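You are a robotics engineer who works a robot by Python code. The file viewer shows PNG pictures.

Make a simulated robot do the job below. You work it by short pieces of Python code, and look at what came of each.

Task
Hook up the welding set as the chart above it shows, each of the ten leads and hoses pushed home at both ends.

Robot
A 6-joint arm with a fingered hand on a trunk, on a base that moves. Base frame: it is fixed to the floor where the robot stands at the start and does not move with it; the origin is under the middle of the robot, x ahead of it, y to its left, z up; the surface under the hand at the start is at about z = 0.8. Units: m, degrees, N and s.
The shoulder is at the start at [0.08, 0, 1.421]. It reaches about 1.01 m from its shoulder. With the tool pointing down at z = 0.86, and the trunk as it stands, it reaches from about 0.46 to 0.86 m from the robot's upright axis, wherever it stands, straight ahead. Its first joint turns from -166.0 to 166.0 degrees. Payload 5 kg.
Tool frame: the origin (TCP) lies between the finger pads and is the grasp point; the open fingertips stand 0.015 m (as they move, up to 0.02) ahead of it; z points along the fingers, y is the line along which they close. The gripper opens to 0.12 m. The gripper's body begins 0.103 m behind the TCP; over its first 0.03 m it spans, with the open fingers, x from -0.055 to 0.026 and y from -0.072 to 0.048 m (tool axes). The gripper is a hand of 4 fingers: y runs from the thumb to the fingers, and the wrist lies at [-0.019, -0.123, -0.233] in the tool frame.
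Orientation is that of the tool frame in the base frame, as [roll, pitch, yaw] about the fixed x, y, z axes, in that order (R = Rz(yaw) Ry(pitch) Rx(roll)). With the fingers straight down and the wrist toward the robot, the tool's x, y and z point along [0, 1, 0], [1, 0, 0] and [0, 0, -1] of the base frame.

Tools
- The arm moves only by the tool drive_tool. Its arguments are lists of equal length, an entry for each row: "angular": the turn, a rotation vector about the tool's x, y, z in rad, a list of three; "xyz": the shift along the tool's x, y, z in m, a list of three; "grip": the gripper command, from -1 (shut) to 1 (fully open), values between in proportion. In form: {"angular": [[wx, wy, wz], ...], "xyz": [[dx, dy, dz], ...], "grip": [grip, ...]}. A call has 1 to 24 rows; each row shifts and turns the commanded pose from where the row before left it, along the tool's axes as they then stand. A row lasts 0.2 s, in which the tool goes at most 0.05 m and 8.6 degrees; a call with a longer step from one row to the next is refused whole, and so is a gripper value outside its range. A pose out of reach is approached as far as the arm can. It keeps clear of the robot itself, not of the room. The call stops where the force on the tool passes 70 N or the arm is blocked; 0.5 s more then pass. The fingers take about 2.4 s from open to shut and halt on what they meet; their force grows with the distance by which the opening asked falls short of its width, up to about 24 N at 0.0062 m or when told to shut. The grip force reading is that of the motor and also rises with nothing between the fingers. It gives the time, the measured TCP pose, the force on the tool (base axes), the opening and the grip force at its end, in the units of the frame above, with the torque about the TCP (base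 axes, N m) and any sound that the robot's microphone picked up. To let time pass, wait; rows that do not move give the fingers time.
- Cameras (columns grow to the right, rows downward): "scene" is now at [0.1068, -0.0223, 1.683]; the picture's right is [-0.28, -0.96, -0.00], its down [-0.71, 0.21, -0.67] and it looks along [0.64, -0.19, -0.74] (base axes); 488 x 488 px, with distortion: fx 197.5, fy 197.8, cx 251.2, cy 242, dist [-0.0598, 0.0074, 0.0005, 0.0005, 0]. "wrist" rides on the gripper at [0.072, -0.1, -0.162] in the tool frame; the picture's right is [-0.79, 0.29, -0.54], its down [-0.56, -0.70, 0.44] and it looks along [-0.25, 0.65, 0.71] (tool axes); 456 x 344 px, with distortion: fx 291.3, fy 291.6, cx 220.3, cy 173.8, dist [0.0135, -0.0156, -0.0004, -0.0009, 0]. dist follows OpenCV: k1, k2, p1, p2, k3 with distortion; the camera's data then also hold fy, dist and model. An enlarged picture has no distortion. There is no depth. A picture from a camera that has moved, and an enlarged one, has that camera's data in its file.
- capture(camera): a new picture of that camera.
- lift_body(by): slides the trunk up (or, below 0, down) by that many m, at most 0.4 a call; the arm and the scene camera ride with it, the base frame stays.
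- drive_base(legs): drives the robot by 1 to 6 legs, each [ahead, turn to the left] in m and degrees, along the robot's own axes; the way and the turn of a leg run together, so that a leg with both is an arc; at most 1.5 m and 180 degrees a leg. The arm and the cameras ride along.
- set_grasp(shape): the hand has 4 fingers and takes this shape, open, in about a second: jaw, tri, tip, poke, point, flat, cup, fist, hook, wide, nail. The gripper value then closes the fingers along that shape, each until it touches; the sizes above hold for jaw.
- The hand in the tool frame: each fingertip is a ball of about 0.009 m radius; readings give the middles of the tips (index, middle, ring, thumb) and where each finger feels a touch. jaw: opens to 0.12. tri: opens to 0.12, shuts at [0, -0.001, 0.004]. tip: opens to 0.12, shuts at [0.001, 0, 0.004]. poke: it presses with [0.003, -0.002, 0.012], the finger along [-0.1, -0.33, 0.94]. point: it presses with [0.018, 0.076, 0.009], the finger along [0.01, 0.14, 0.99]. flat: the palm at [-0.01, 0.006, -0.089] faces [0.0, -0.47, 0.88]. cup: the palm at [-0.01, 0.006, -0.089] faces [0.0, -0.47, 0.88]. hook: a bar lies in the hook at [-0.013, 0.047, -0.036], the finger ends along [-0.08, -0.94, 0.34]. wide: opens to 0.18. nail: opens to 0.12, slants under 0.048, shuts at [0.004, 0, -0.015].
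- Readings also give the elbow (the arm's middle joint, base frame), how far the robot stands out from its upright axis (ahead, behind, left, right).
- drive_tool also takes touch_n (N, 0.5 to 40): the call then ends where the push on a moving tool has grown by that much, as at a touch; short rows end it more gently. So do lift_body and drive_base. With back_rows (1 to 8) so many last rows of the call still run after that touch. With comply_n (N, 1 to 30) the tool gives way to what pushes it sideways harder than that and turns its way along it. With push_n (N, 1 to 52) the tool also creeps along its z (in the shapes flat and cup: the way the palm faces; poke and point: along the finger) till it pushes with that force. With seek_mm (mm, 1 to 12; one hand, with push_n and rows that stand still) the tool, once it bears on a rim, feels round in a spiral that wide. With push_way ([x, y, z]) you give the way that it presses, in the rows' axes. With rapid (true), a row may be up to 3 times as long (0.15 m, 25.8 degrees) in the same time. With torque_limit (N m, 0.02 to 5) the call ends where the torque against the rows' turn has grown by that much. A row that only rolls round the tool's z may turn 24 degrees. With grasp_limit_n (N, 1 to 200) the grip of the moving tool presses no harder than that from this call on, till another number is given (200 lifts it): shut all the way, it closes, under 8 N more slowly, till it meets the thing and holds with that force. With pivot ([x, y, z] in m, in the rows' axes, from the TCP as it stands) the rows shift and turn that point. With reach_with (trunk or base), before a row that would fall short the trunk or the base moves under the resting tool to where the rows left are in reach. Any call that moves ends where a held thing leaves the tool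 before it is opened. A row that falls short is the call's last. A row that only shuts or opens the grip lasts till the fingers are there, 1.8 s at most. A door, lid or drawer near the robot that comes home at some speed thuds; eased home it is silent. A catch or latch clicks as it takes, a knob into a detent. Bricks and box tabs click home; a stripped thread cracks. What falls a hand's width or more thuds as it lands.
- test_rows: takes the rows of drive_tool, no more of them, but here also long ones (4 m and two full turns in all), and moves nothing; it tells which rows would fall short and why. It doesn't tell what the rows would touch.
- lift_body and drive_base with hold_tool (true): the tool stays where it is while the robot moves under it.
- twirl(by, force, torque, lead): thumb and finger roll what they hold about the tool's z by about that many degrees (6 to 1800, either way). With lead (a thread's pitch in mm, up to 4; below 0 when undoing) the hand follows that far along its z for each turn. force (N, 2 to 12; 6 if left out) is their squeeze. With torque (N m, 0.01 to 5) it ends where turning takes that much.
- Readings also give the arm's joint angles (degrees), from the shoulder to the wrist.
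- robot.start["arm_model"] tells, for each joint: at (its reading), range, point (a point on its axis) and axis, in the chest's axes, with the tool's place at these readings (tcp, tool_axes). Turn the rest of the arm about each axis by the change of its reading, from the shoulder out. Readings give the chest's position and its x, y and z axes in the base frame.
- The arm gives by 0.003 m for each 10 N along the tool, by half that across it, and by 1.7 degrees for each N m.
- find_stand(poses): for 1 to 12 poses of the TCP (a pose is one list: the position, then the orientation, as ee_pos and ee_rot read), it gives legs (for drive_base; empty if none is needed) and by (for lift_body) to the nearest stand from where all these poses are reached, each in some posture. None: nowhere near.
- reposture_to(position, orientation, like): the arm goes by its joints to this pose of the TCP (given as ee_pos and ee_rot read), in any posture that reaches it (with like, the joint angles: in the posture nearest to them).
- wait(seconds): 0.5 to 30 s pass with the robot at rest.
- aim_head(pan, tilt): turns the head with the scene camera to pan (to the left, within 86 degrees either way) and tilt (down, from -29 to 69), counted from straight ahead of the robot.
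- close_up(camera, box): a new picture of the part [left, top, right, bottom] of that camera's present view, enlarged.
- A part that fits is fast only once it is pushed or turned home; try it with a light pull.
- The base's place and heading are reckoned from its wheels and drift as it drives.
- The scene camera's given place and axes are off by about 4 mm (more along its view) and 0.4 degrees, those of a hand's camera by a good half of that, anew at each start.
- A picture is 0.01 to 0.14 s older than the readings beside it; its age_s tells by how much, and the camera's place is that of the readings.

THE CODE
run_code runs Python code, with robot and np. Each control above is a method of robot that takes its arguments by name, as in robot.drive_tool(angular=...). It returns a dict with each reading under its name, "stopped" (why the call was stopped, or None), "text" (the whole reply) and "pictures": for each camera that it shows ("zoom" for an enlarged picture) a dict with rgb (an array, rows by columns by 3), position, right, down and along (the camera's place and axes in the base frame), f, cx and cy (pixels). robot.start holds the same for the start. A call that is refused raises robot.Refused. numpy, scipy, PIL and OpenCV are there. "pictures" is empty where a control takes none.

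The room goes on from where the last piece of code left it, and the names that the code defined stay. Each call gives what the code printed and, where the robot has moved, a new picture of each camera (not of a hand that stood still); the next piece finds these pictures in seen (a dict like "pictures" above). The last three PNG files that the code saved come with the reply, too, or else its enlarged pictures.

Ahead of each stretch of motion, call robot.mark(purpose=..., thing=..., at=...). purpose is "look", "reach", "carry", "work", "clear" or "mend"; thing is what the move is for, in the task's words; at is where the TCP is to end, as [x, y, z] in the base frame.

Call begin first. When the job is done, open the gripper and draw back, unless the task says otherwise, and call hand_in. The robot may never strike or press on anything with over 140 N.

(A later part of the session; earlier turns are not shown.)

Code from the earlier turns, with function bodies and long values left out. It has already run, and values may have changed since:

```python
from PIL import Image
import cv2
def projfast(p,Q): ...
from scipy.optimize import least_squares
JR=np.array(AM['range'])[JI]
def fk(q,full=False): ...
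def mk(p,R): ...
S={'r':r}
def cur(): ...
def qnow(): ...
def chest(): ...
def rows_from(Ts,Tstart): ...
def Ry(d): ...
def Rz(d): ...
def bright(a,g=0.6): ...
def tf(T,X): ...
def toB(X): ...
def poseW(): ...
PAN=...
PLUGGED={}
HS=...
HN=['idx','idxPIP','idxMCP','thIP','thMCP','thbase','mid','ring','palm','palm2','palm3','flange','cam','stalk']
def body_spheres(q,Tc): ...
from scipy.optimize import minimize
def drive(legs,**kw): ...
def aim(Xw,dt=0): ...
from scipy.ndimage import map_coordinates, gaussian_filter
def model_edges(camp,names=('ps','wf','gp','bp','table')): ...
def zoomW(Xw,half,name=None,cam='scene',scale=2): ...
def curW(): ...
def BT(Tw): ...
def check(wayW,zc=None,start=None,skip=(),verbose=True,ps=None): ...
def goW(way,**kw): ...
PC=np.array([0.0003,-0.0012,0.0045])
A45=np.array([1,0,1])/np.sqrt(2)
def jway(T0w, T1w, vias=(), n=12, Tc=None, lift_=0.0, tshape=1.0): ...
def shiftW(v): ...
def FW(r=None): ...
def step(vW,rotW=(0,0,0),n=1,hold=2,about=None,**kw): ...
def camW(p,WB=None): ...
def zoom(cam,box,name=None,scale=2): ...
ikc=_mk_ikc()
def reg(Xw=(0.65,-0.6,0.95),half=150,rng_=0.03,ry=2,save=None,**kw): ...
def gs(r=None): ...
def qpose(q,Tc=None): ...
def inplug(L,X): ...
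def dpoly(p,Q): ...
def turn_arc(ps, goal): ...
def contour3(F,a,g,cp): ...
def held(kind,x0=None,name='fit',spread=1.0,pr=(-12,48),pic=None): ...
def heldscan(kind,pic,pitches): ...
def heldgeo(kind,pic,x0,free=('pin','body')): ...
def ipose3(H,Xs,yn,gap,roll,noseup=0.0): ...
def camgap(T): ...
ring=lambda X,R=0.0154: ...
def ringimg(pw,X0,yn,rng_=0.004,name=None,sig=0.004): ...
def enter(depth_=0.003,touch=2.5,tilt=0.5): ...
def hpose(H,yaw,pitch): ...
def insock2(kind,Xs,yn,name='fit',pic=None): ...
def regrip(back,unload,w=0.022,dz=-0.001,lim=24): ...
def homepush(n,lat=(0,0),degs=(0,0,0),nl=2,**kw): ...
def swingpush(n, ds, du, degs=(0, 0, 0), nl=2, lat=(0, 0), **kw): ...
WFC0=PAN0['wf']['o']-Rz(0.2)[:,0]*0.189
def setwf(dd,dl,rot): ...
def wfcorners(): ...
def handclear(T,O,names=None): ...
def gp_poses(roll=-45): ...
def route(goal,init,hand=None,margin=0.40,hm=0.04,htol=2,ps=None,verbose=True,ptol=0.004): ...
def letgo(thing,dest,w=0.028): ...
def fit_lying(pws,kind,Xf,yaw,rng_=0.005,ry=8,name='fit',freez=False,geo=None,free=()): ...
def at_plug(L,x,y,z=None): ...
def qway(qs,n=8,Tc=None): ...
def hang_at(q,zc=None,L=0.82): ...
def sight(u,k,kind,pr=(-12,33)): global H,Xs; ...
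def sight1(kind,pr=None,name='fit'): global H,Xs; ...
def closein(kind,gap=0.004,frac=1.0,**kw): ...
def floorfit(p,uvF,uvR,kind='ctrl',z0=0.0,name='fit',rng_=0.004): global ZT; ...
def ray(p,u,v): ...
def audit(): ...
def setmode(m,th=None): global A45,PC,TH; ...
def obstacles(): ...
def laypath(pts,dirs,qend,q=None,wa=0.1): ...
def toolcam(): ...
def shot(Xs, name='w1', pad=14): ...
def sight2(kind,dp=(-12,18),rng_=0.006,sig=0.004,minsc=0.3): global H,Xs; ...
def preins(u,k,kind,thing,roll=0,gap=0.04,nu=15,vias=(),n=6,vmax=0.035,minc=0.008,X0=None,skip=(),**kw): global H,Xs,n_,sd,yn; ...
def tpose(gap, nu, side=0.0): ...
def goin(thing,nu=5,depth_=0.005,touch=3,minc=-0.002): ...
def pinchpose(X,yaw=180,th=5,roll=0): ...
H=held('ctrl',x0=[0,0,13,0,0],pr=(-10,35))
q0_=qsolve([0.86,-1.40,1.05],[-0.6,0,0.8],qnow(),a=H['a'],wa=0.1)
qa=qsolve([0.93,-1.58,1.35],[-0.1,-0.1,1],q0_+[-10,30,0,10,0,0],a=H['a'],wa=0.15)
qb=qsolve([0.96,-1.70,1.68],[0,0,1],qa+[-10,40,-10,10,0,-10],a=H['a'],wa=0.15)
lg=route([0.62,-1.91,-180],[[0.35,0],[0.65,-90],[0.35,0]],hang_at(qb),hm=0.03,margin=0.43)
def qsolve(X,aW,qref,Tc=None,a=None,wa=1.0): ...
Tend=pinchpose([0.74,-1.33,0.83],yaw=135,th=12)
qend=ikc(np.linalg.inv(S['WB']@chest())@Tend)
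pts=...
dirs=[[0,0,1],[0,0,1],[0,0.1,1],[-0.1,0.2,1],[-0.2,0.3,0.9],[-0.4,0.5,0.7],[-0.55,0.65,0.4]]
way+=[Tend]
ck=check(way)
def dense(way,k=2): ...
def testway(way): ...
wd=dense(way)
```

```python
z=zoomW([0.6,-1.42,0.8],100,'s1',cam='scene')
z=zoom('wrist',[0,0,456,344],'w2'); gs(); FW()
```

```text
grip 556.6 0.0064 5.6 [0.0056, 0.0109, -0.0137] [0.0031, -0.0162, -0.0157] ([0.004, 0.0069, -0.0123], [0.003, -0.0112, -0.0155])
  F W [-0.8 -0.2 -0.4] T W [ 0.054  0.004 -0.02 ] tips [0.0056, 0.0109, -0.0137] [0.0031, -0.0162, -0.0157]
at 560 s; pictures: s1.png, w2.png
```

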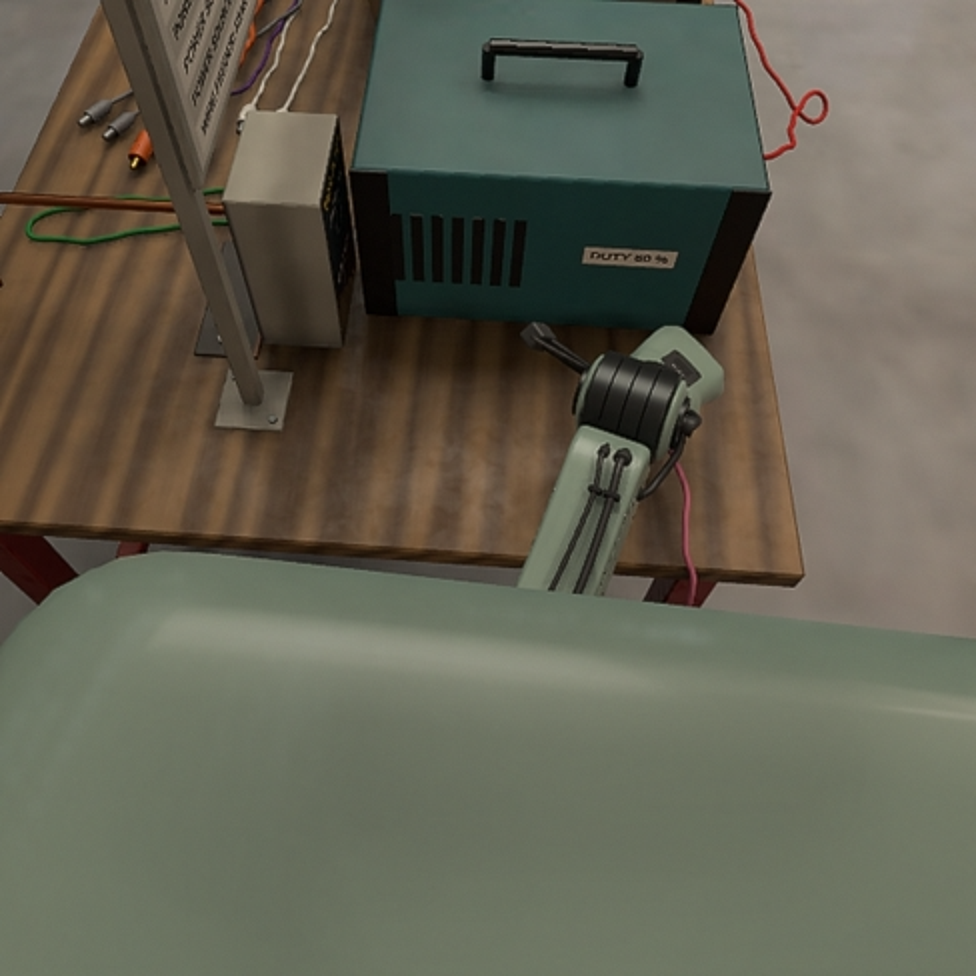

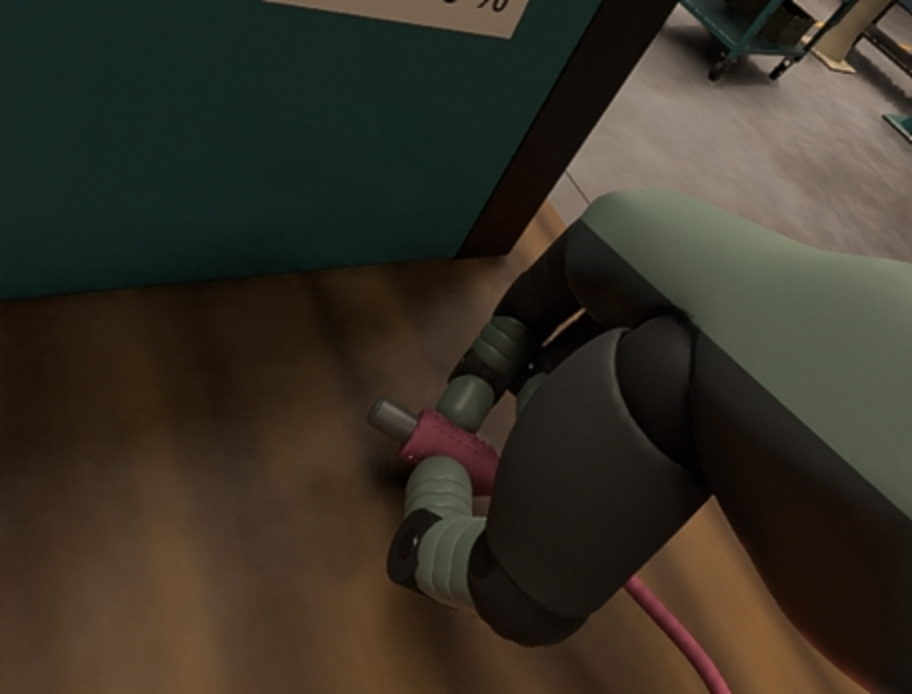

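```python
Tend=pinchpose([0.53,-1.375,0.835],yaw=180,th=20); qend=ikc(np.linalg.inv(S['WB']@chest())@Tend); print(qend.round(0))
qtop=np.array([85,60,115,-20,-80,92.])
wayA=laypath([[0.745,-1.34,0.95],[0.74,-1.345,1.15],[0.71,-1.345,1.40],[0.66,-1.34,1.62],[0.57,-1.325,1.68],[0.50,-1.315,1.655]],[[-0.6,0.6,0.5],[-0.3,0.3,0.9],[0,0,1],[0,0,1],[0,0,1],[0,0,1]],qtop,wa=0.1)
wA=dense(wayA); ck=check(wA); qt=ikc(np.linalg.inv(S['WB']@chest())@wayA[-1])
wayB=laypath([[0.505,-1.315,1.57],[0.56,-1.31,1.49],[0.65,-1.305,1.39],[0.745,-1.305,1.28],[0.765,-1.345,1.19],[0.71,-1.375,1.08],[0.62,-1.38,0.96]],[[0,0,1],[0,0,1],[0,0,1],[0,0,1],[-0.1,0,1],[-0.4,0,0.9],[-0.8,0,0.6]],qend,q=qt,wa=0.1)+[Tend]
ck2=check(wayB,start=wayA[-1]); print(np.array([np.r_[tf(T,PC),T[:3,:3]@H['a']] for T in wayA+wayB]).round(2))
```

```text
[100.   3. 102.  25. -71.  -6.]
[113.   3. 112.   5. -56.  36.] [116.   3. 129.  14. -51.  59.] [125.  28. 130.  50. -69.  76.] [119.  61. 126.  41. -89.  97.] [104.  71. 125.  25. -99.  99.] [  88.   68.  128.    4. -101.   94.] 
joint margin 4 [123.  23. 131.  43. -67.  72.] clear 0.032 ('table', 'idx') max step 5 end q [  88.   68.  128.    4. -101.   94.]
[ 99.  56. 130.  31. -92.  95.] [108.  43. 130.  41. -81.  88.] [115.  29. 129.  42. -70.  78.] [122.  18. 121.  45. -56.  65.] [126.   6. 120.  50. -46.  49.] [126.  -3. 117.  62. -47.  16.] [119.  -0. 111.  53. -67.  -9.] 
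joint margin 4 [103.  50. 131.  36. -88.  93.] clear 0.027 ('table', 'idx') max step 7 end q [100.   3. 102.  25. -71.  -6.]
[[ 0.74 -1.34  0.95 -0.59  0.64  0.48]
 [ 0.74 -1.34  1.15 -0.31  0.33  0.89]
 [ 0.71 -1.34  1.4  -0.01 -0.04  1.  ]
 [ 0.66 -1.34  1.62 -0.02 -0.05  1.  ]
 [ 0.57 -1.32  1.68 -0.   -0.03  1.  ]
 [ 0.5  -1.31  1.65  0.   -0.02  1.  ]
 [ 0.5  -1.31  1.57 -0.03  0.02  1.  ]
 [ 0.56 -1.31  1.49 -0.02  0.01  1.  ]
 [ 0.65 -1.31  1.39 -0.01  0.02  1.  ]
 [ 0.74 -1.31  1.28 -0.01  0.03  1.  ]
 [ 0.76 -1.35  1.19 -0.1   0.04  0.99]
 [ 0.71 -1.37  1.08 -0.39  0.1   0.91]
 [ 0.62 -1.38  0.96 -0.8   0.05  0.59]
 [ 0.53 -1.38  0.84 -0.97  0.    0.25]]
at 560 s; pictures: none, as the robot has not moved
```

```python
if testway(wA):
    r=goW(wA,vmax=0.035,quiet=True); print(r['stopped']); gs()
    r=robot.wait(seconds=1.5); S['r']=r
    z=zoomW([0.55,-1.34,0.95],100,'s1',cam='scene')
```

```text
would fall short: row 6, 7, 8 (row 6: the arm would meet the robot's body; short by 0.109 m and 15.0 degrees; another posture of the arm reaches the last pose; with reach_with the robot looks for a place from which the rows are in reach)
at 562 s; pictures: scene, wrist
```

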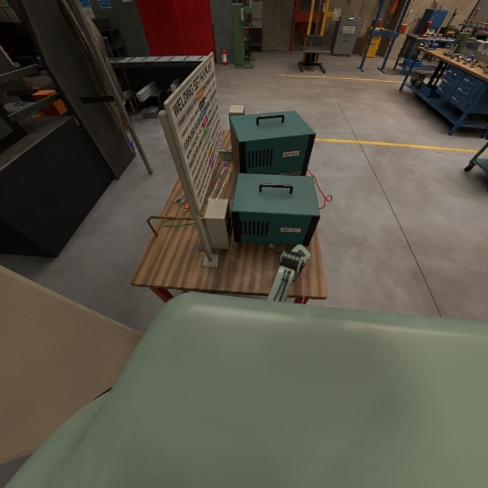

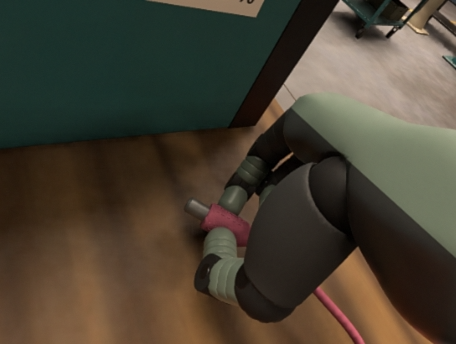

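```python
def laypath(pts,dirs,qend,q=None,wa=0.1,q4=None):
    q=qnow() if q is None else q; out=[]; n=len(pts)
    for i,(X,a) in enumerate(zip(pts,dirs)):
        qr=q+(qend-q)/(n-i+1)
        if q4 is not None: qr[3]=q4[i]
        q=qsolve(np.array(X),a,qr,a=H['a'],wa=wa); out.append(qpose(q)); print(q.round(0),end=' ')
    print(); return out
wayA=laypath([[0.745,-1.335,0.95],[0.73,-1.335,1.15],[0.69,-1.335,1.40],[0.64,-1.335,1.62],[0.57,-1.325,1.68],[0.50,-1.315,1.655]],[[-0.55,0.7,0.45],[-0.2,0.45,0.85],[0,0.1,1],[0,0,1],[0,0,1],[0,0,1]],np.array([75,60,115,-40,-90,92.]),wa=0.1,q4=[-15,-30,-45,-45,-40,-40])
wA=dense(wayA); ck=check(wA); qt=ikc(np.linalg.inv(S['WB']@chest())@wayA[-1])
wayB=laypath([[0.505,-1.315,1.57],[0.56,-1.31,1.49],[0.65,-1.305,1.39],[0.745,-1.305,1.28],[0.765,-1.345,1.19],[0.71,-1.375,1.08],[0.62,-1.38,0.96]],[[0,0,1],[0,0,1],[0,0.05,1],[0,0.1,1],[-0.1,0.15,1],[-0.4,0.15,0.9],[-0.8,0.1,0.6]],qend,q=qt,wa=0.1,q4=[-45,-45,-45,-40,-30,-15,10])+[Tend]
ck2=check(wayB,start=wayA[-1]); testway(wayA+wayB)
```

```text
[110.   4. 112.  -4. -62.  43.] [103.   5. 130. -21. -59.  81.] [ 82.  32. 130. -63. -80. 103.] [ 80.  62. 128. -50. -91.  87.] [ 76.  72. 124. -42. -96.  83.] [ 70.  68. 125. -41. -95.  85.] 
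joint margin 4 [ 87.  25. 131. -53. -75.  98.] clear 0.032 ('table', 'idx') max step 4 end q [ 70.  68. 125. -41. -95.  85.]
[ 68.  56. 130. -47. -90.  88.] [ 71.  44. 130. -56. -84.  96.] [ 81.  31. 130. -54. -78. 104.] [ 99.  17. 129. -32. -63. 104.] [108.   3. 129. -18. -47.  95.] [109. -11. 123.  -3. -22.  69.] [112.  -9. 118.  36. -47.   6.] 
joint margin 4 [ 89.  24. 131. -44. -72. 105.] clear 0.027 ('table', 'idx') max step 13 end q [100.   3. 102.  25. -71.  -6.]
every row is in reach
at 565 s; pictures: scene, wrist
```

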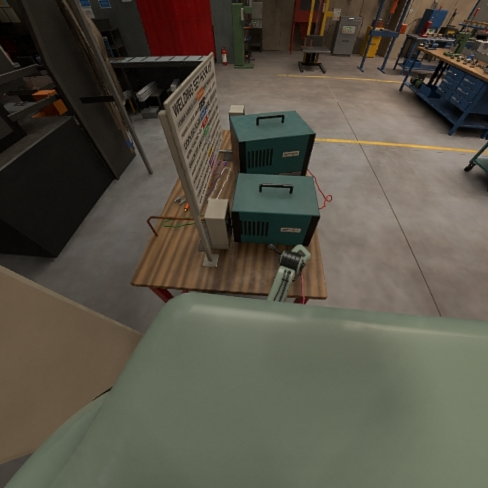

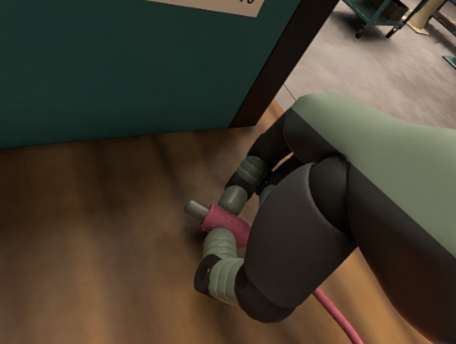

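```python
r=goW(wA,vmax=0.035,quiet=True); print(r['stopped']); gs()
r=robot.wait(seconds=1.5); S['r']=r
z=zoomW([0.55,-1.34,0.95],100,'s1',cam='scene')
```

```text
None
  grip 574.1 0.008 12.0 [0.006, 0.0117, -0.0132] [0.0033, -0.0164, -0.0163] ([0.0046, 0.0073, -0.0143], [0.0025, -0.0117, -0.0163])
at 576 s; pictures: scene, wrist, s1.png
```

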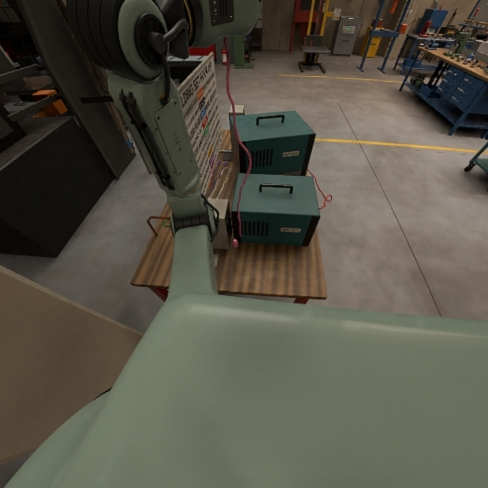

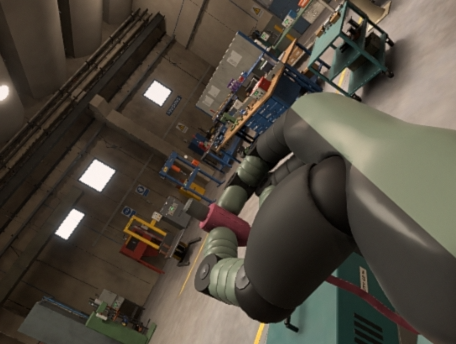

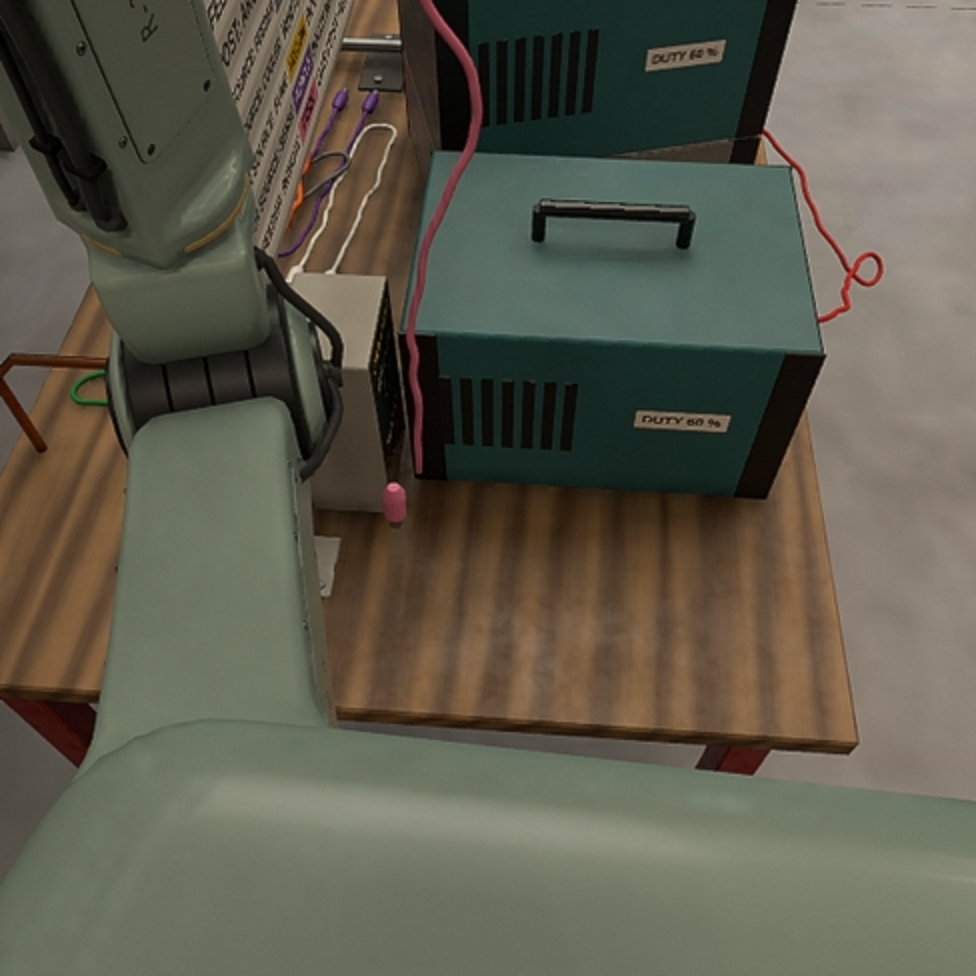

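```python
r=goW(dense(wayB[:4]),vmax=0.03,quiet=True); print(r['stopped']); gs()
z=zoomW([0.6,-1.34,0.9],100,'s1',cam='scene')
```

```text
None
  grip 582.2 0.0095 5.6 [0.006, 0.0117, -0.0132] [0.0034, -0.018, -0.0157] ([0.0036, 0.0076, -0.014], [0.0035, -0.0125, -0.0156])
at 582 s; pictures: scene, wrist, s1.png
```

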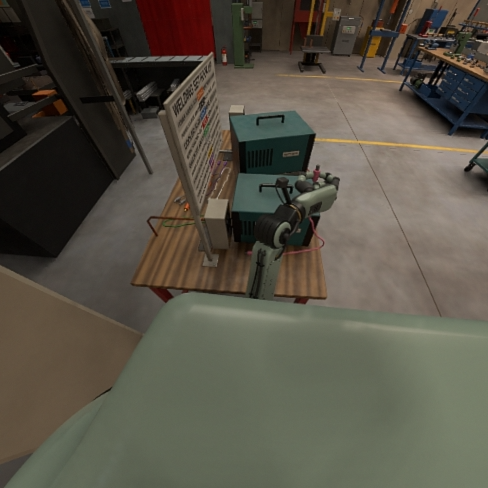

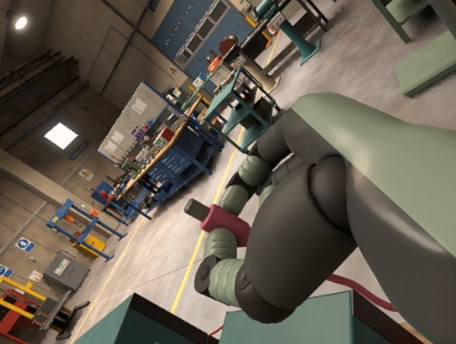

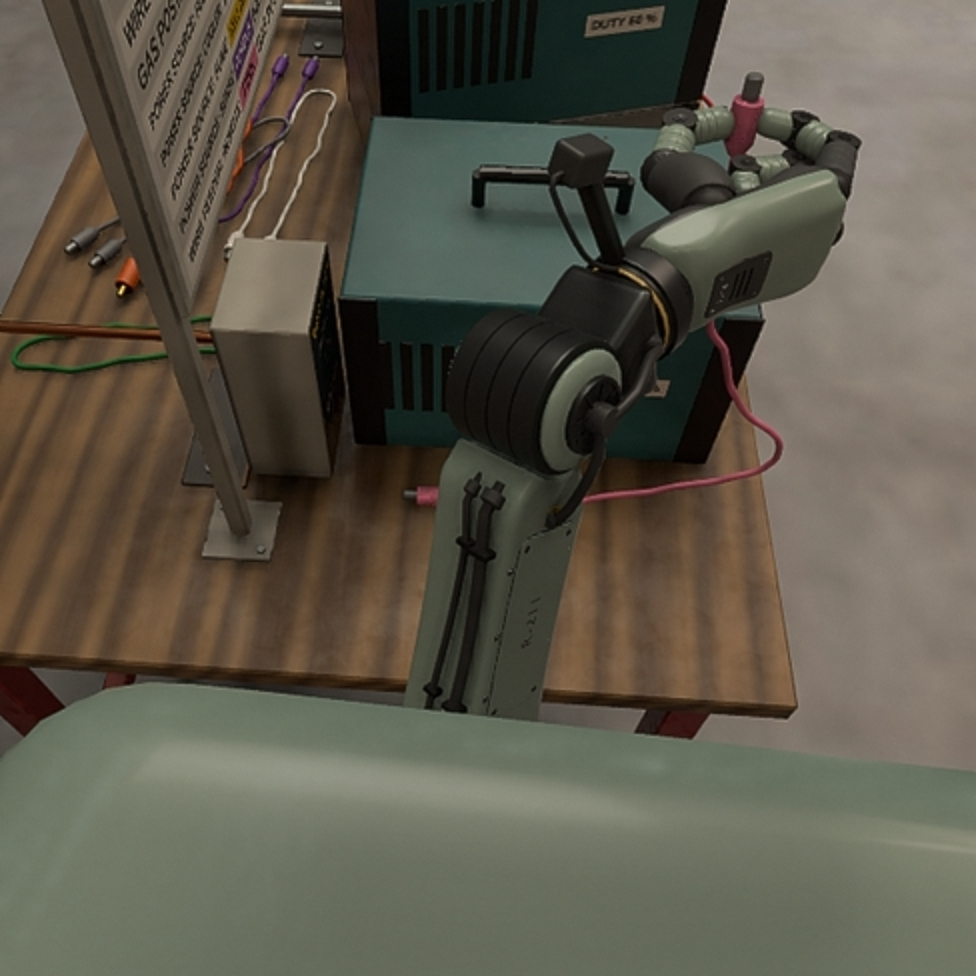

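```python
Tend=pinchpose([0.46,-1.385,0.83],yaw=172,th=22); qend=ikc(np.linalg.inv(S['WB']@chest())@Tend); print(qend.round(0))
wayB=laypath([[0.66,-1.335,1.22],[0.56,-1.365,1.11],[0.49,-1.38,0.98]],[[-0.2,0.15,1],[-0.55,0.2,0.8],[-0.85,0.15,0.5]],qend,wa=0.1,q4=[-35,-30,-10])+[Tend]
wB=dense(wayB,3); ck=check(wB)
if ck and ck[0]>2 and ck[1]>0.015 and testway(wB):
    r=goW(wB,vmax=0.03,quiet=True); print(r['stopped']); gs()
    z=zoomW([0.62,-1.34,0.85],100,'s1',cam='scene')
```

```text
[ 88.  -1. 105.  14. -64.  13.]
[ 88.   3. 130. -51. -50. 111.] [ 86. -11. 130. -31. -32.  83.] [ 84. -14. 123.  -7. -33.  41.] 
joint margin 5 [ 87.   1. 130. -48. -48. 108.] clear 0.022 ('table', 'idx') max step 6 end q [ 88.  -1. 106.  14. -64.  13.]
every row is in reach
None
  grip 587.0 0.0079 5.2 [0.006, 0.0117, -0.0132] [0.0034, -0.018, -0.0157] ([0.0047, 0.0066, -0.0138], [0.0032, -0.0119, -0.0161])
at 587 s; pictures: scene, wrist, s1.png
```

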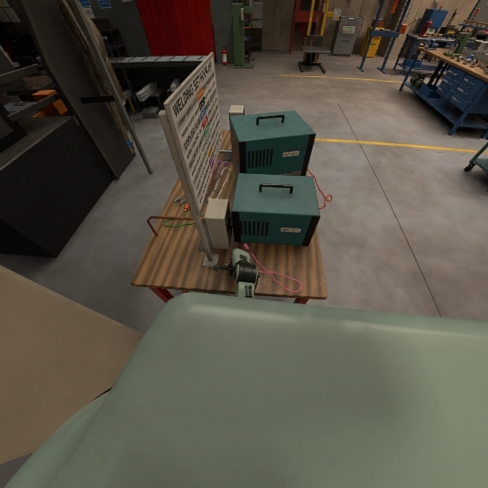

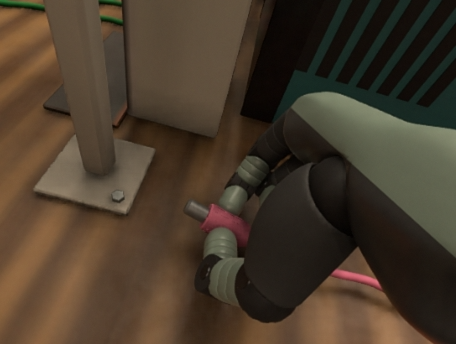

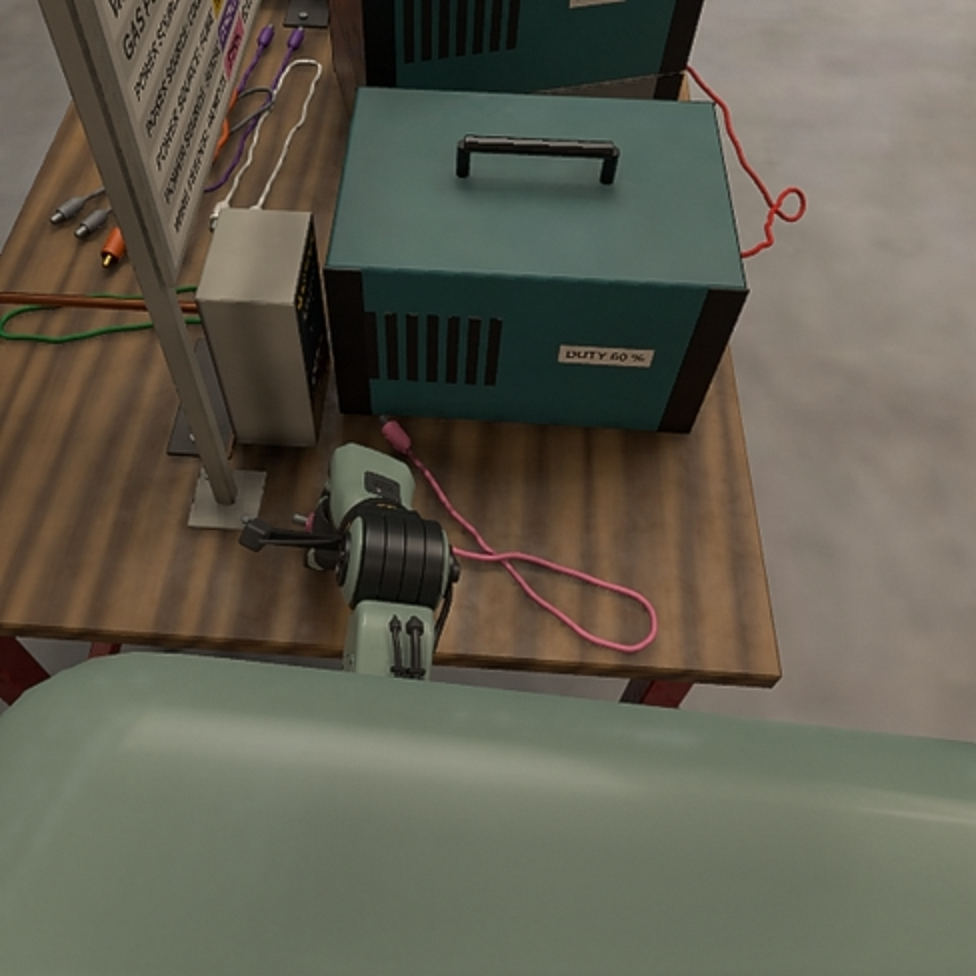

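```python
R=curW()[:3,:3]
r=robot.drive_tool(angular=[[0,0,0]]*5,xyz=[(R.T@[0,0,-0.005]).tolist()]*5,grip=[-1]*5,touch_n=2.5); S['r']=r; print(r['stopped'],tf(curW(),PC))
def fistpose(X,tilt=10,yaw=90):
    z_=Rz(yaw)@Ry(tilt)[:,0]; y_=-(Rz(yaw)@Ry(tilt))[:,2]; return mk(np.array(X,float),np.c_[np.cross(y_,z_),y_,z_])
Tf0=fistpose([0.515,-1.275,0.905]); Tf1=fistpose([0.525,-1.145,0.905])
T1=shiftW([0.005,-0.005,0.06]); way=[T1]+jway(T1,Tf0,vias=[(0.5,-1.36,0.93)],n=6)
ck=check(way); print(handclear(Tf0,obstacles()),ikc(np.linalg.inv(S['WB']@chest())@Tf1).round(0))
letgo('pink plug',Tf0[:3,3],w=0.032); r=goW([T1],vmax=0.02,quiet=True)
z=zoomW([0.58,-1.34,0.85],80,'s1',cam='scene')
```

```text
stopped in row 5: the force on the tool changed by as much as was asked; the commanded pose now lies on the row's line, as far along as the tool got [ 0.4598 -1.3848  0.8142]
joint margin -2 [  81.    5.  105.   -5.  -68. -174.] clear 0.016 ('table', 'idx') max step 5 end q [  81.    5.  105.   -5.  -68. -174.]
{} [  84.   23.   80.   -3.  -60. -176.]
at 591 s; pictures: scene, wrist, s1.png
```

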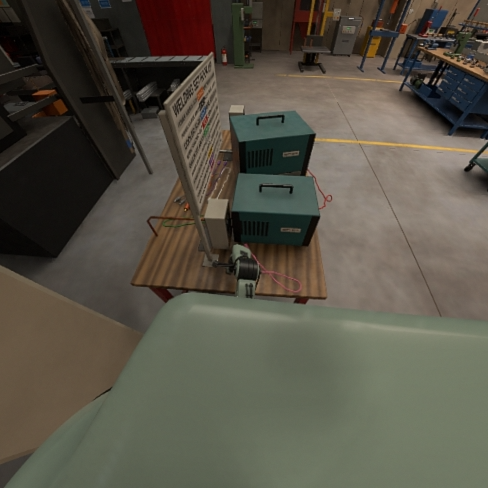

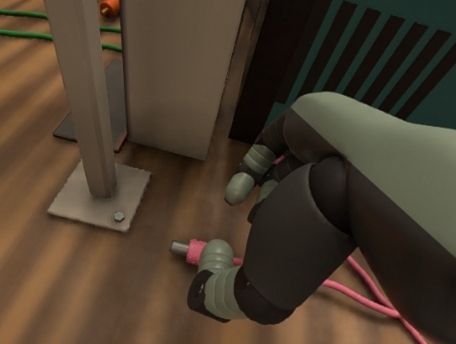

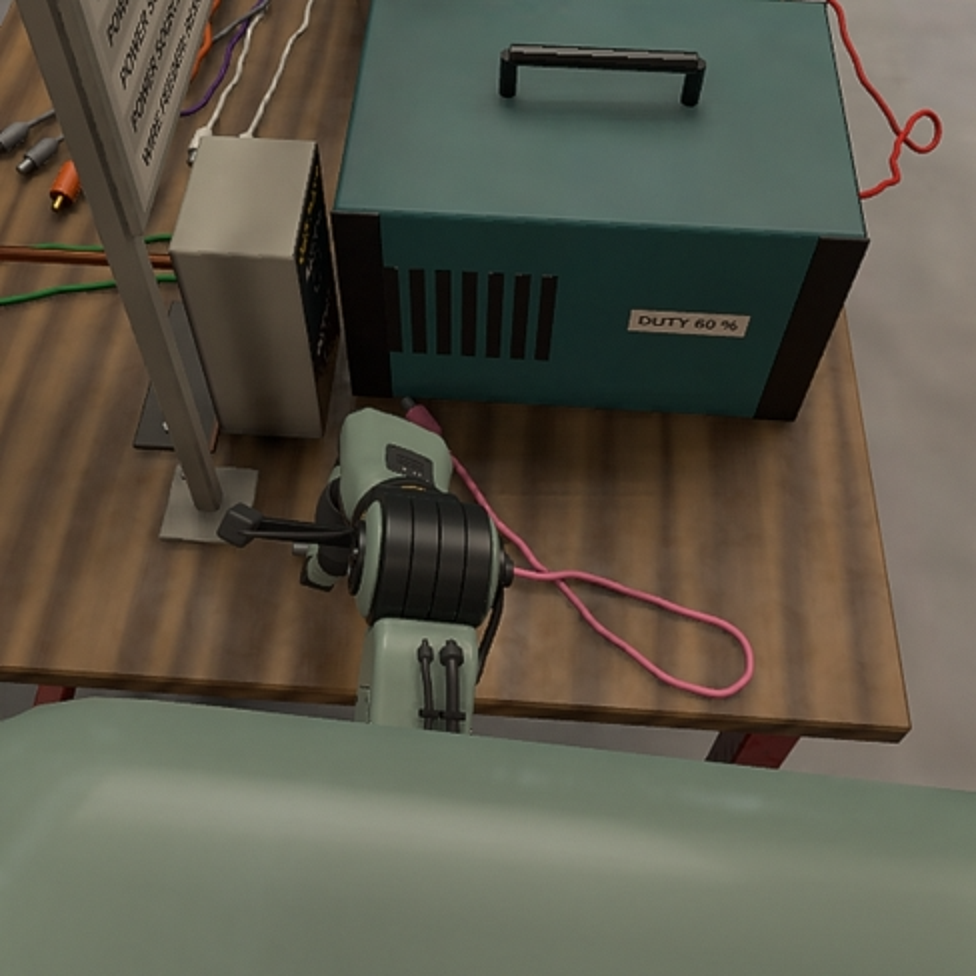

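```python
import inspect,time
p=robot.capture(camera='scene')['pictures']['scene']
Image.fromarray(p['rgb']).resize((976,976),Image.BICUBIC).save('s0.png')
z=zoomW((0.6,-1.3,0.85),90,'s1')
```

```text
at 591 s; pictures: s0.png, s1.png
```

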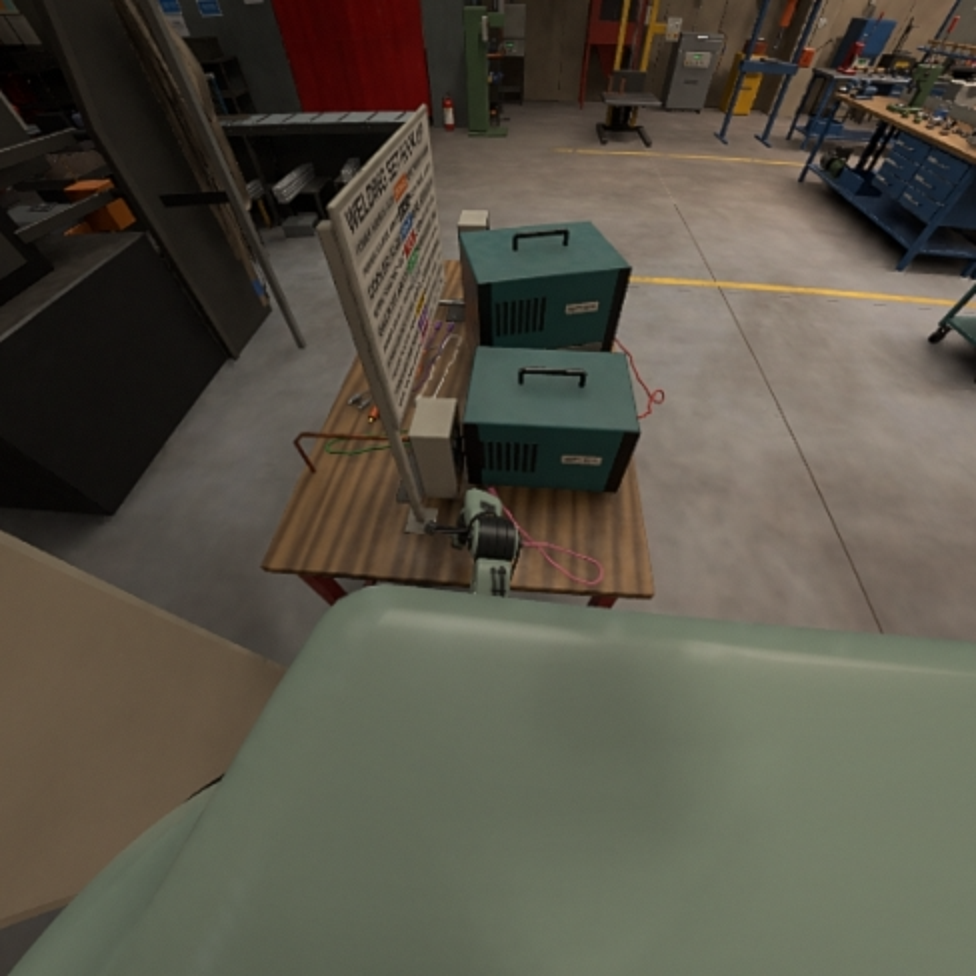

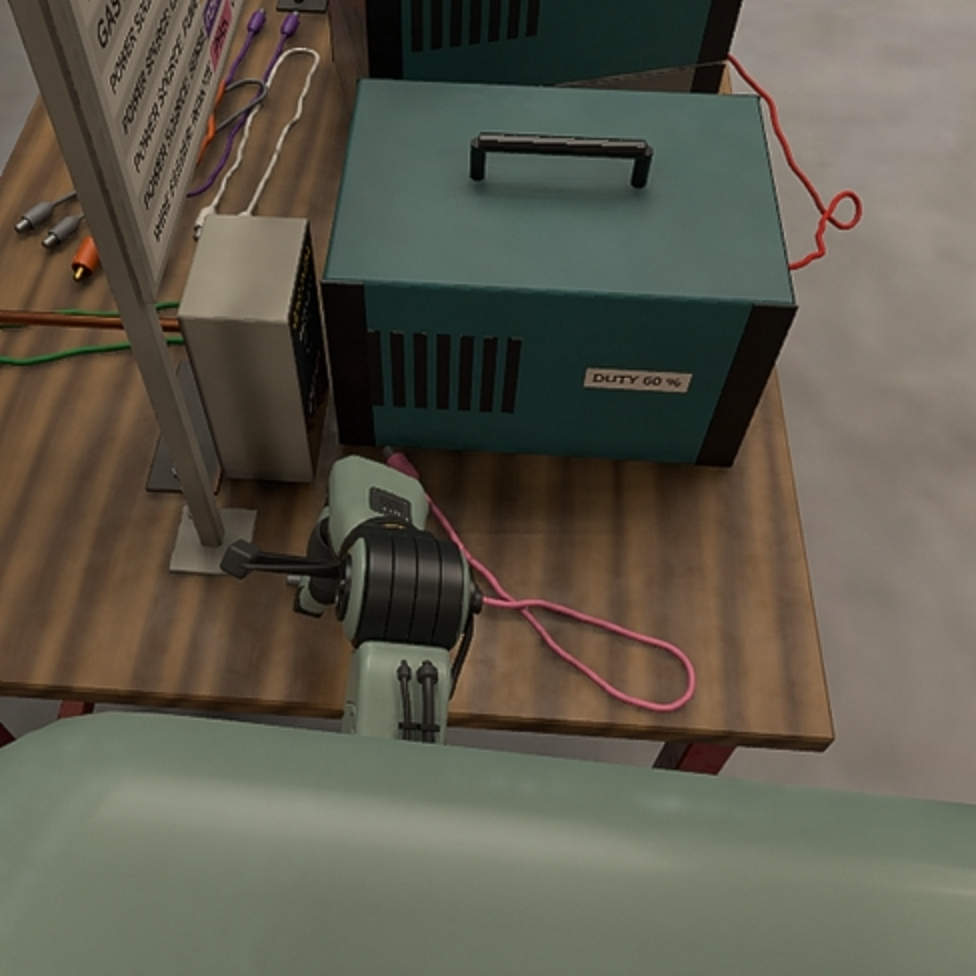

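```python
def fistpose(X,tilt=45,yaw=90):
    z_=Rz(yaw)@Ry(tilt)[:,0]; y_=(Rz(yaw)@Ry(tilt))[:,2]; return mk(np.array(X,float),np.c_[np.cross(y_,z_),y_,z_])
print(curW().round(3),qnow().round(1),poseW())
print(HS.round(3)); print(HN)
for tilt in (35,45,55,65):
    T=fistpose((0.53,-1.27,0.885),tilt,85); T2=fistpose((0.535,-1.15,0.885),tilt,85)
    print(tilt); check(jway(curW(),T,n=6),skip=('wf',)); check([T2],start=T,skip=('wf',))
z=zoomW((0.445,-1.21,0.92),42,'s1')
```

```text
[[-0.917  0.138 -0.374  0.461]
 [ 0.128  0.99   0.052 -1.389]
 [ 0.378 -0.    -0.926  0.857]
 [ 0.     0.     0.     1.   ]] [ 88.7  -0.8 112.5  14.2 -71.7  14.4] [  0.6208  -1.8916 177.4409]
[[ 0.003  0.043 -0.02   0.011]
 [ 0.006  0.055 -0.045  0.012]
 [ 0.012  0.035 -0.085  0.017]
 [ 0.002 -0.039 -0.03   0.012]
 [ 0.005 -0.047 -0.07   0.018]
 [ 0.005 -0.04  -0.11   0.024]
 [-0.014  0.03  -0.04   0.012]
 [-0.036  0.028 -0.05   0.012]
 [-0.015  0.01  -0.1    0.04 ]
 [-0.04   0.02  -0.09   0.02 ]
 [-0.015 -0.03  -0.125  0.042]
 [-0.019 -0.08  -0.177  0.047]
 [ 0.074 -0.105 -0.167  0.019]
 [ 0.03  -0.09  -0.17   0.015]]
['idx', 'idxPIP', 'idxMCP', 'thIP', 'thMCP', 'thbase', 'mid', 'ring', 'palm', 'palm2', 'palm3', 'flange', 'cam', 'stalk']
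35
joint margin 21 [ 82.  -2. 114.  -2. -67.  30.] clear 0.044 ('table', 'wrist') max step 9 end q [  85.   -3.   89. -126.   -9.  126.]
joint margin 16 [  86.   15.   67. -148.  -12.  148.] clear 0.036 ('wfh', 'idx') max step 4 end q [  86.   15.   67. -148.  -12.  148.]
45
joint margin 22 [ 86.  -2. 113.   7. -65.  19.] clear 0.061 ('gp', 'idx') max step 7 end q [ 85.  -2.  96. -30. -14.  31.]
joint margin 40 [ 85.  -1.  95. -30. -14.  30.] clear 0.029 ('wfh', 'idx') max step 4 end q [ 86.  16.  74. -38. -10.  38.]
55
joint margin 23 [ 88.  -1. 112.  12. -70.  15.] clear 0.057 ('gp', 'idx') max step 5 end q [ 85.   1. 100. -13. -30.  14.]
joint margin 36 [ 86.   2.  99. -13. -30.  13.] clear 0.024 ('wfh', 'idx') max step 4 end q [ 86.  18.  78. -13. -25.  14.]
65
joint margin 23 [ 88.  -1. 112.  13. -70.  14.] clear 0.055 ('gp', 'idx') max step 4 end q [ 86.   5. 102.  -8. -45.   9.]
joint margin 34 [ 86.   6. 101.  -8. -45.   9.] clear 0.019 ('wfh', 'idx') max step 4 end q [ 87.  22.  79.  -8. -39.   9.]
at 591 s; pictures: s1.png
```

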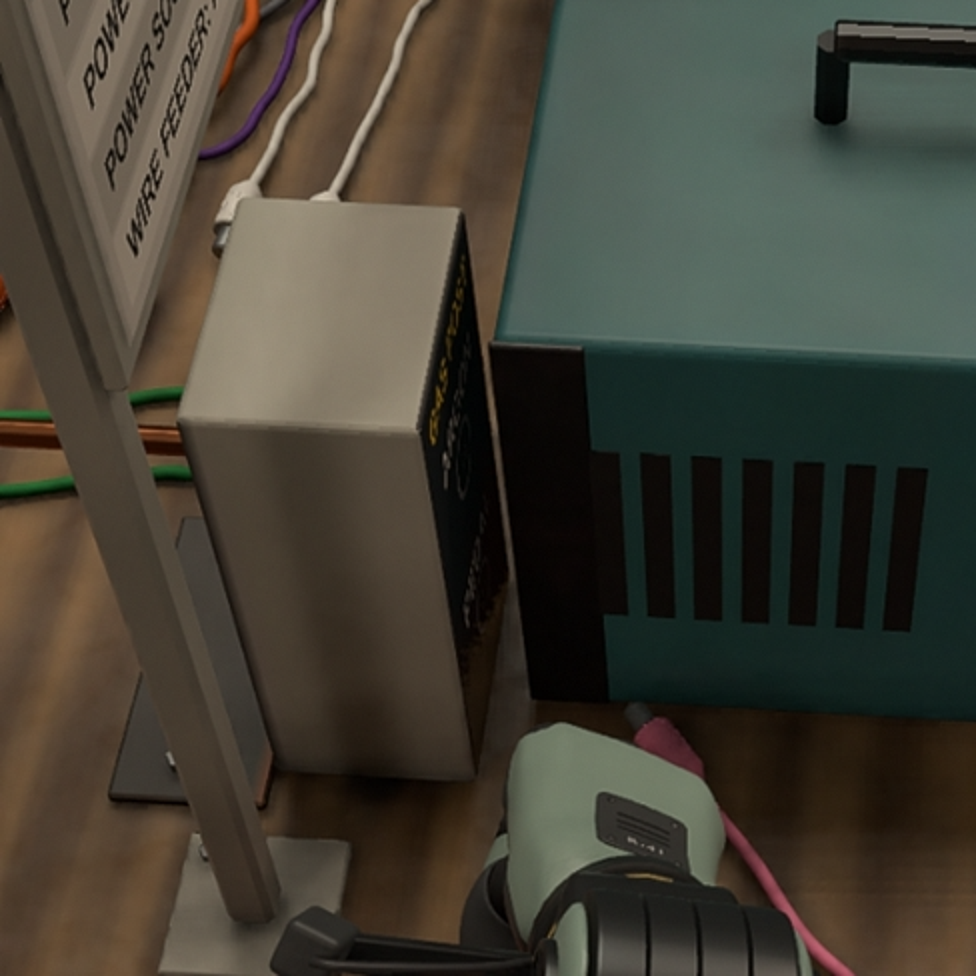

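```python
T=fistpose((0.53,-1.285,0.875),50,85)
robot.mark(purpose='reach',thing='wire feeder (it covers the gas post sockets)',at=toB(np.array([0.53,-1.25,0.875])).tolist())
r=robot.set_grasp(shape='fist'); S['r']=r; S['grip']=-1; print(r['fingertips'],r['grip_width'])
way=jway(curW(),T,n=6); r=goW(way,vmax=0.03,quiet=True); print(r['stopped'],r['fingertips']); FW()
v=Rz(85)[:,0]
r=step(v*0.07,n=7,hold=0,touch_n=4); print(r.get('touch'))
```

```text
[[0.0078, -0.0072, -0.0655], [-0.0125, -0.0097, -0.0623], [-0.0335, -0.0129, -0.0669], [0.0248, 0.0256, -0.0243]] 0.0
None [[0.0075, -0.006, -0.068], [-0.0132, -0.0085, -0.0682], [-0.033, -0.012, -0.074], [0.0256, 0.0204, -0.0223]]
  F W [ 0.3  0.1 -0.5] T W [ 0.    0.   -0.01] tips [0.0075, -0.006, -0.068] [0.0256, 0.0204, -0.0223]
   stopped in row 5: the force on the tool changed by as much as was asked; the commanded pose now lies on the row's line, as far along as the tool got 597.0 TCP W [ 0.5345 -1.2469  0.8769] {}
  F W [-0.1 -0.3  0.8] T W [-0.013  0.005 -0.03 ] tips [0.0075, -0.006, -0.068] [0.0242, 0.0201, -0.0217]
None
at 597 s; pictures: scene, wrist
```

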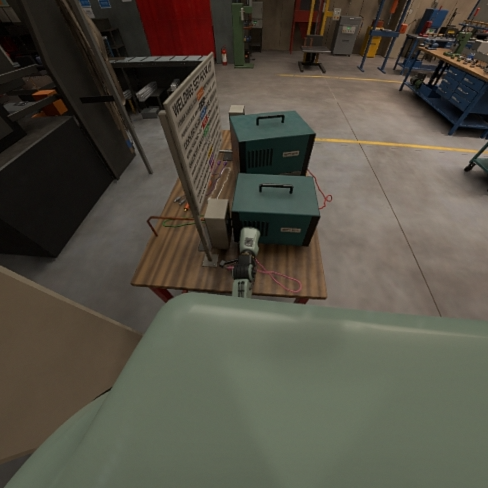

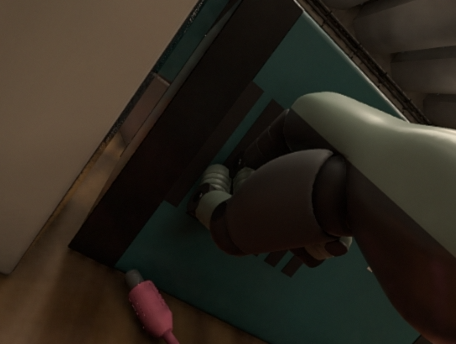

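```python
zA=zoomW((0.5,-1.2,1.0),60,'sA',scale=0)
robot.mark(purpose='work',thing='wire feeder (nudge it off the gas post sockets)',at=toB(np.array([0.537,-1.21,0.877])).tolist())
r=step(v*0.03,n=8,hold=2,touch_n=32); print(r['text'][:600])
zB=zoomW((0.5,-1.2,1.0),60,'sB',scale=0)
Image.fromarray(np.hstack([zA['rgb'],zB['rgb']])).save('c.png')
```

```text
stopped in row 7: the force on the tool changed by as much as was asked; the commanded pose now lies on the row's line, as far along as the tool got 599.0 TCP W [ 0.5362 -1.2394  0.875 ] {}
  F W [-0.3 -8.2  0.3] T W [ 0.165 -0.021  0.12 ] tips [0.0073, -0.0048, -0.0686] [0.0247, 0.0207, -0.0219]
time_s: 599.0
ee_pos: [0.6862, -0.5394, 0.875]
ee_rot: [138.8, 0.4, 150.1]
force: [-3.8, -7.3, 0.3]
torque: [0.14, -0.09, 0.12]
grip_width: 0.0
gripper_force: 0.1
shape: fist
fingertips: [[0.0073, -0.0048, -0.0686], [-0.0132, -0.0085, -0.0682], [-0.033, -0.012, -0.074], [0.0247, 0.0207, -0.0219]]
touch: [-, -, -, [0.0197, 0.028, -0.0119]]
joint angles: [86.5, 3.2, 0.0, 91.7, -16.5, -17.6, 16.5]
elbow: [0.4389, -1.0694, 0.9812]
joints allow a turn about the tool's z of: [0.0, 0.0]
trunk travel left (down, up): [-0.664, 0.176]
robot x, y, heading: [0.4813, -1.1644, 151.9]
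stands out: [0.296, 0.2
at 599 s; pictures: scene, wrist, c.png
```

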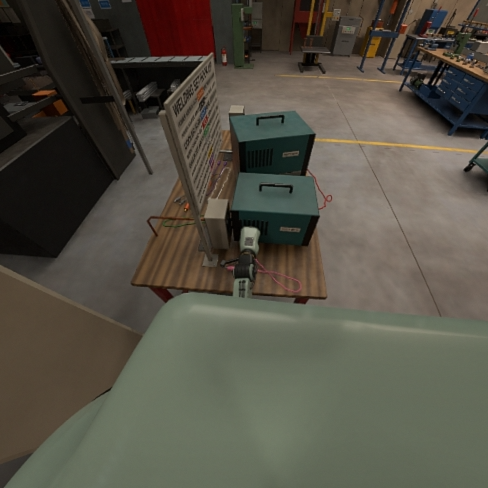

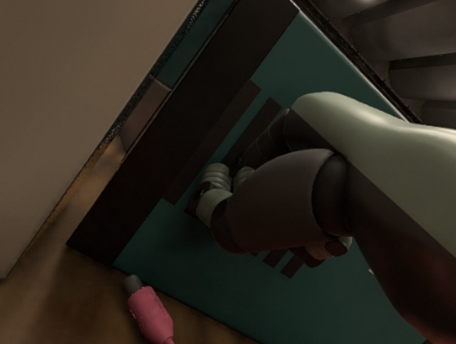

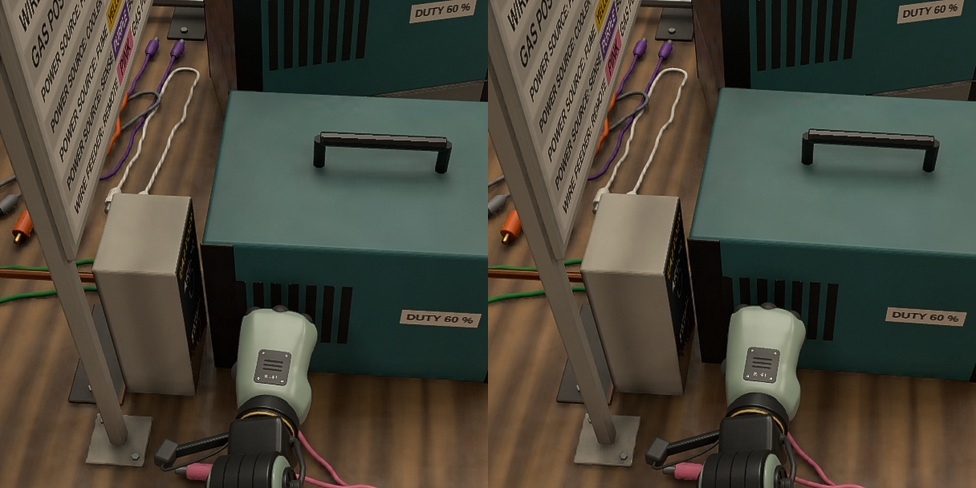

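```python
def fitunit(p,nm='wf',x0=None,rng_=0.012,ry=3,save='reg',apply=True):
    pw=camW(p); PT,DR=model_edges(pw['position'],(nm,)); b=obstacles()[nm]; c0=b['c']*[1,1,0]
    # leave out what the arm hides
    Xb,Rb=body_spheres(qnow(),S['WB']@chest()); ok=np.ones(len(PT),bool)
    for t in np.linspace(0,1,60): 
        Q=PT+(pw['position']-PT)*t; ok&=(np.linalg.norm(Q[:,None]-Xb[None],axis=2)-Rb[None]).min(1)>0
    if ok.sum()>30: PT,DR=PT[ok],DR[ok]
    img=(p['rgb']/255.)**0.6
    def mv(x): return mk(c0+[x[0],x[1],0],Rz(x[2]))@mk(-c0,np.eye(3))
    def grads(sig): return [np.stack([gaussian_filter(img[...,c],sig,order=o)*sig for c in range(3)]) for o in ((0,1),(1,0))]
    def score(x,G):
        Ti=mv(x); X=tf(Ti,PT); uv=projfast(pw,X); d=projfast(pw,X+0.005*DR@Ti[:3,:3].T)-uv; d/=np.linalg.norm(d,axis=1)[:,None]+1e-9; s=0
        for c in range(3):
            gx=map_coordinates(G[0][c],uv[:,::-1].T,order=1); gy=map_coordinates(G[1][c],uv[:,::-1].T,order=1); s=s+(gx*d[:,1]-gy*d[:,0])**2
        return -np.tanh(np.sqrt(s)/0.06).mean()
    G=grads(p['f']*0.005); rs=np.random.default_rng(0); x0=np.zeros(3) if x0 is None else np.array(x0,float)
    X0=x0+np.c_[rs.uniform(-rng_,rng_,(1500,2)),rs.uniform(-ry,ry,1500)]; sc=np.array([score(x,G) for x in X0]); G2=grads(max(0.8,p['f']*0.0015)); out=[]
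    for x in X0[np.argsort(sc)[:6]]:
        for g,st_ in ((G,0.004),(G2,0.002)):
            r=minimize(score,x,args=(g,),method='Nelder-Mead',options=dict(initial_simplex=np.vstack([x,x+np.diag([st_,st_,st_*150])]),xatol=1e-4,fatol=1e-4)); x=r.x
        out.append((r.fun,x))
    f,x=min(out,key=lambda t:t[0]); c=c0+[x[0],x[1],0]; yaw=b['yaw']+x[2]
    print(nm,'fit',x.round(4),'score %.2f'%-f,'centre',c[:2].round(4),'yaw %.1f'%yaw, ('shift',(c-WFC0)[:2].round(4),np.linalg.norm((c-WFC0)[:2]).round(4)) if nm=='wf' else '')
    if apply:
        PAN[nm]=dict(o=tf(mv(x),PAN[nm]['o']),yaw=yaw)
        for k in PLUGGED:
            if k.startswith(nm+' '): PLUGGED[k]=(tf(mv(x),PLUGGED[k][0]),yaw)
    if save:
        a=np.array(Image.fromarray(bright(p['rgb'],0.8)).resize((p['rgb'].shape[1]*2,p['rgb'].shape[0]*2),Image.BICUBIC))
        for u,v_ in projfast(pw,tf(mv(x),PT)): cv2.circle(a,(int(round(u*2+.5)),int(round(v_*2+.5))),1,(255,0,255),-1)
        Image.fromarray(a).save(save+'.png')
    return x
x=fitunit(zA,apply=False,save=None)
x=fitunit(zB,apply=False,save=None)
z=zoomW((0.65,-1.1,0.95),80); x=fitunit(z,apply=False)
```

```text
wf fit [ 0.0005  0.0045 -1.0271] score 0.61 centre [ 0.6473 -1.0896] yaw -0.8 ('shift', array([0.0005, 0.0045]), np.float64(0.0045))
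wf fit [ 0.0004  0.0082 -2.0453] score 0.61 centre [ 0.6472 -1.0859] yaw -1.8 ('shift', array([0.0004, 0.0082]), np.float64(0.0082))
wf fit [ 0.0046  0.0073 -1.1943] score 0.76 centre [ 0.6514 -1.0868] yaw -1.0 ('shift', array([0.0046, 0.0073]), np.float64(0.0086))
at 599 s; pictures: reg.png
```

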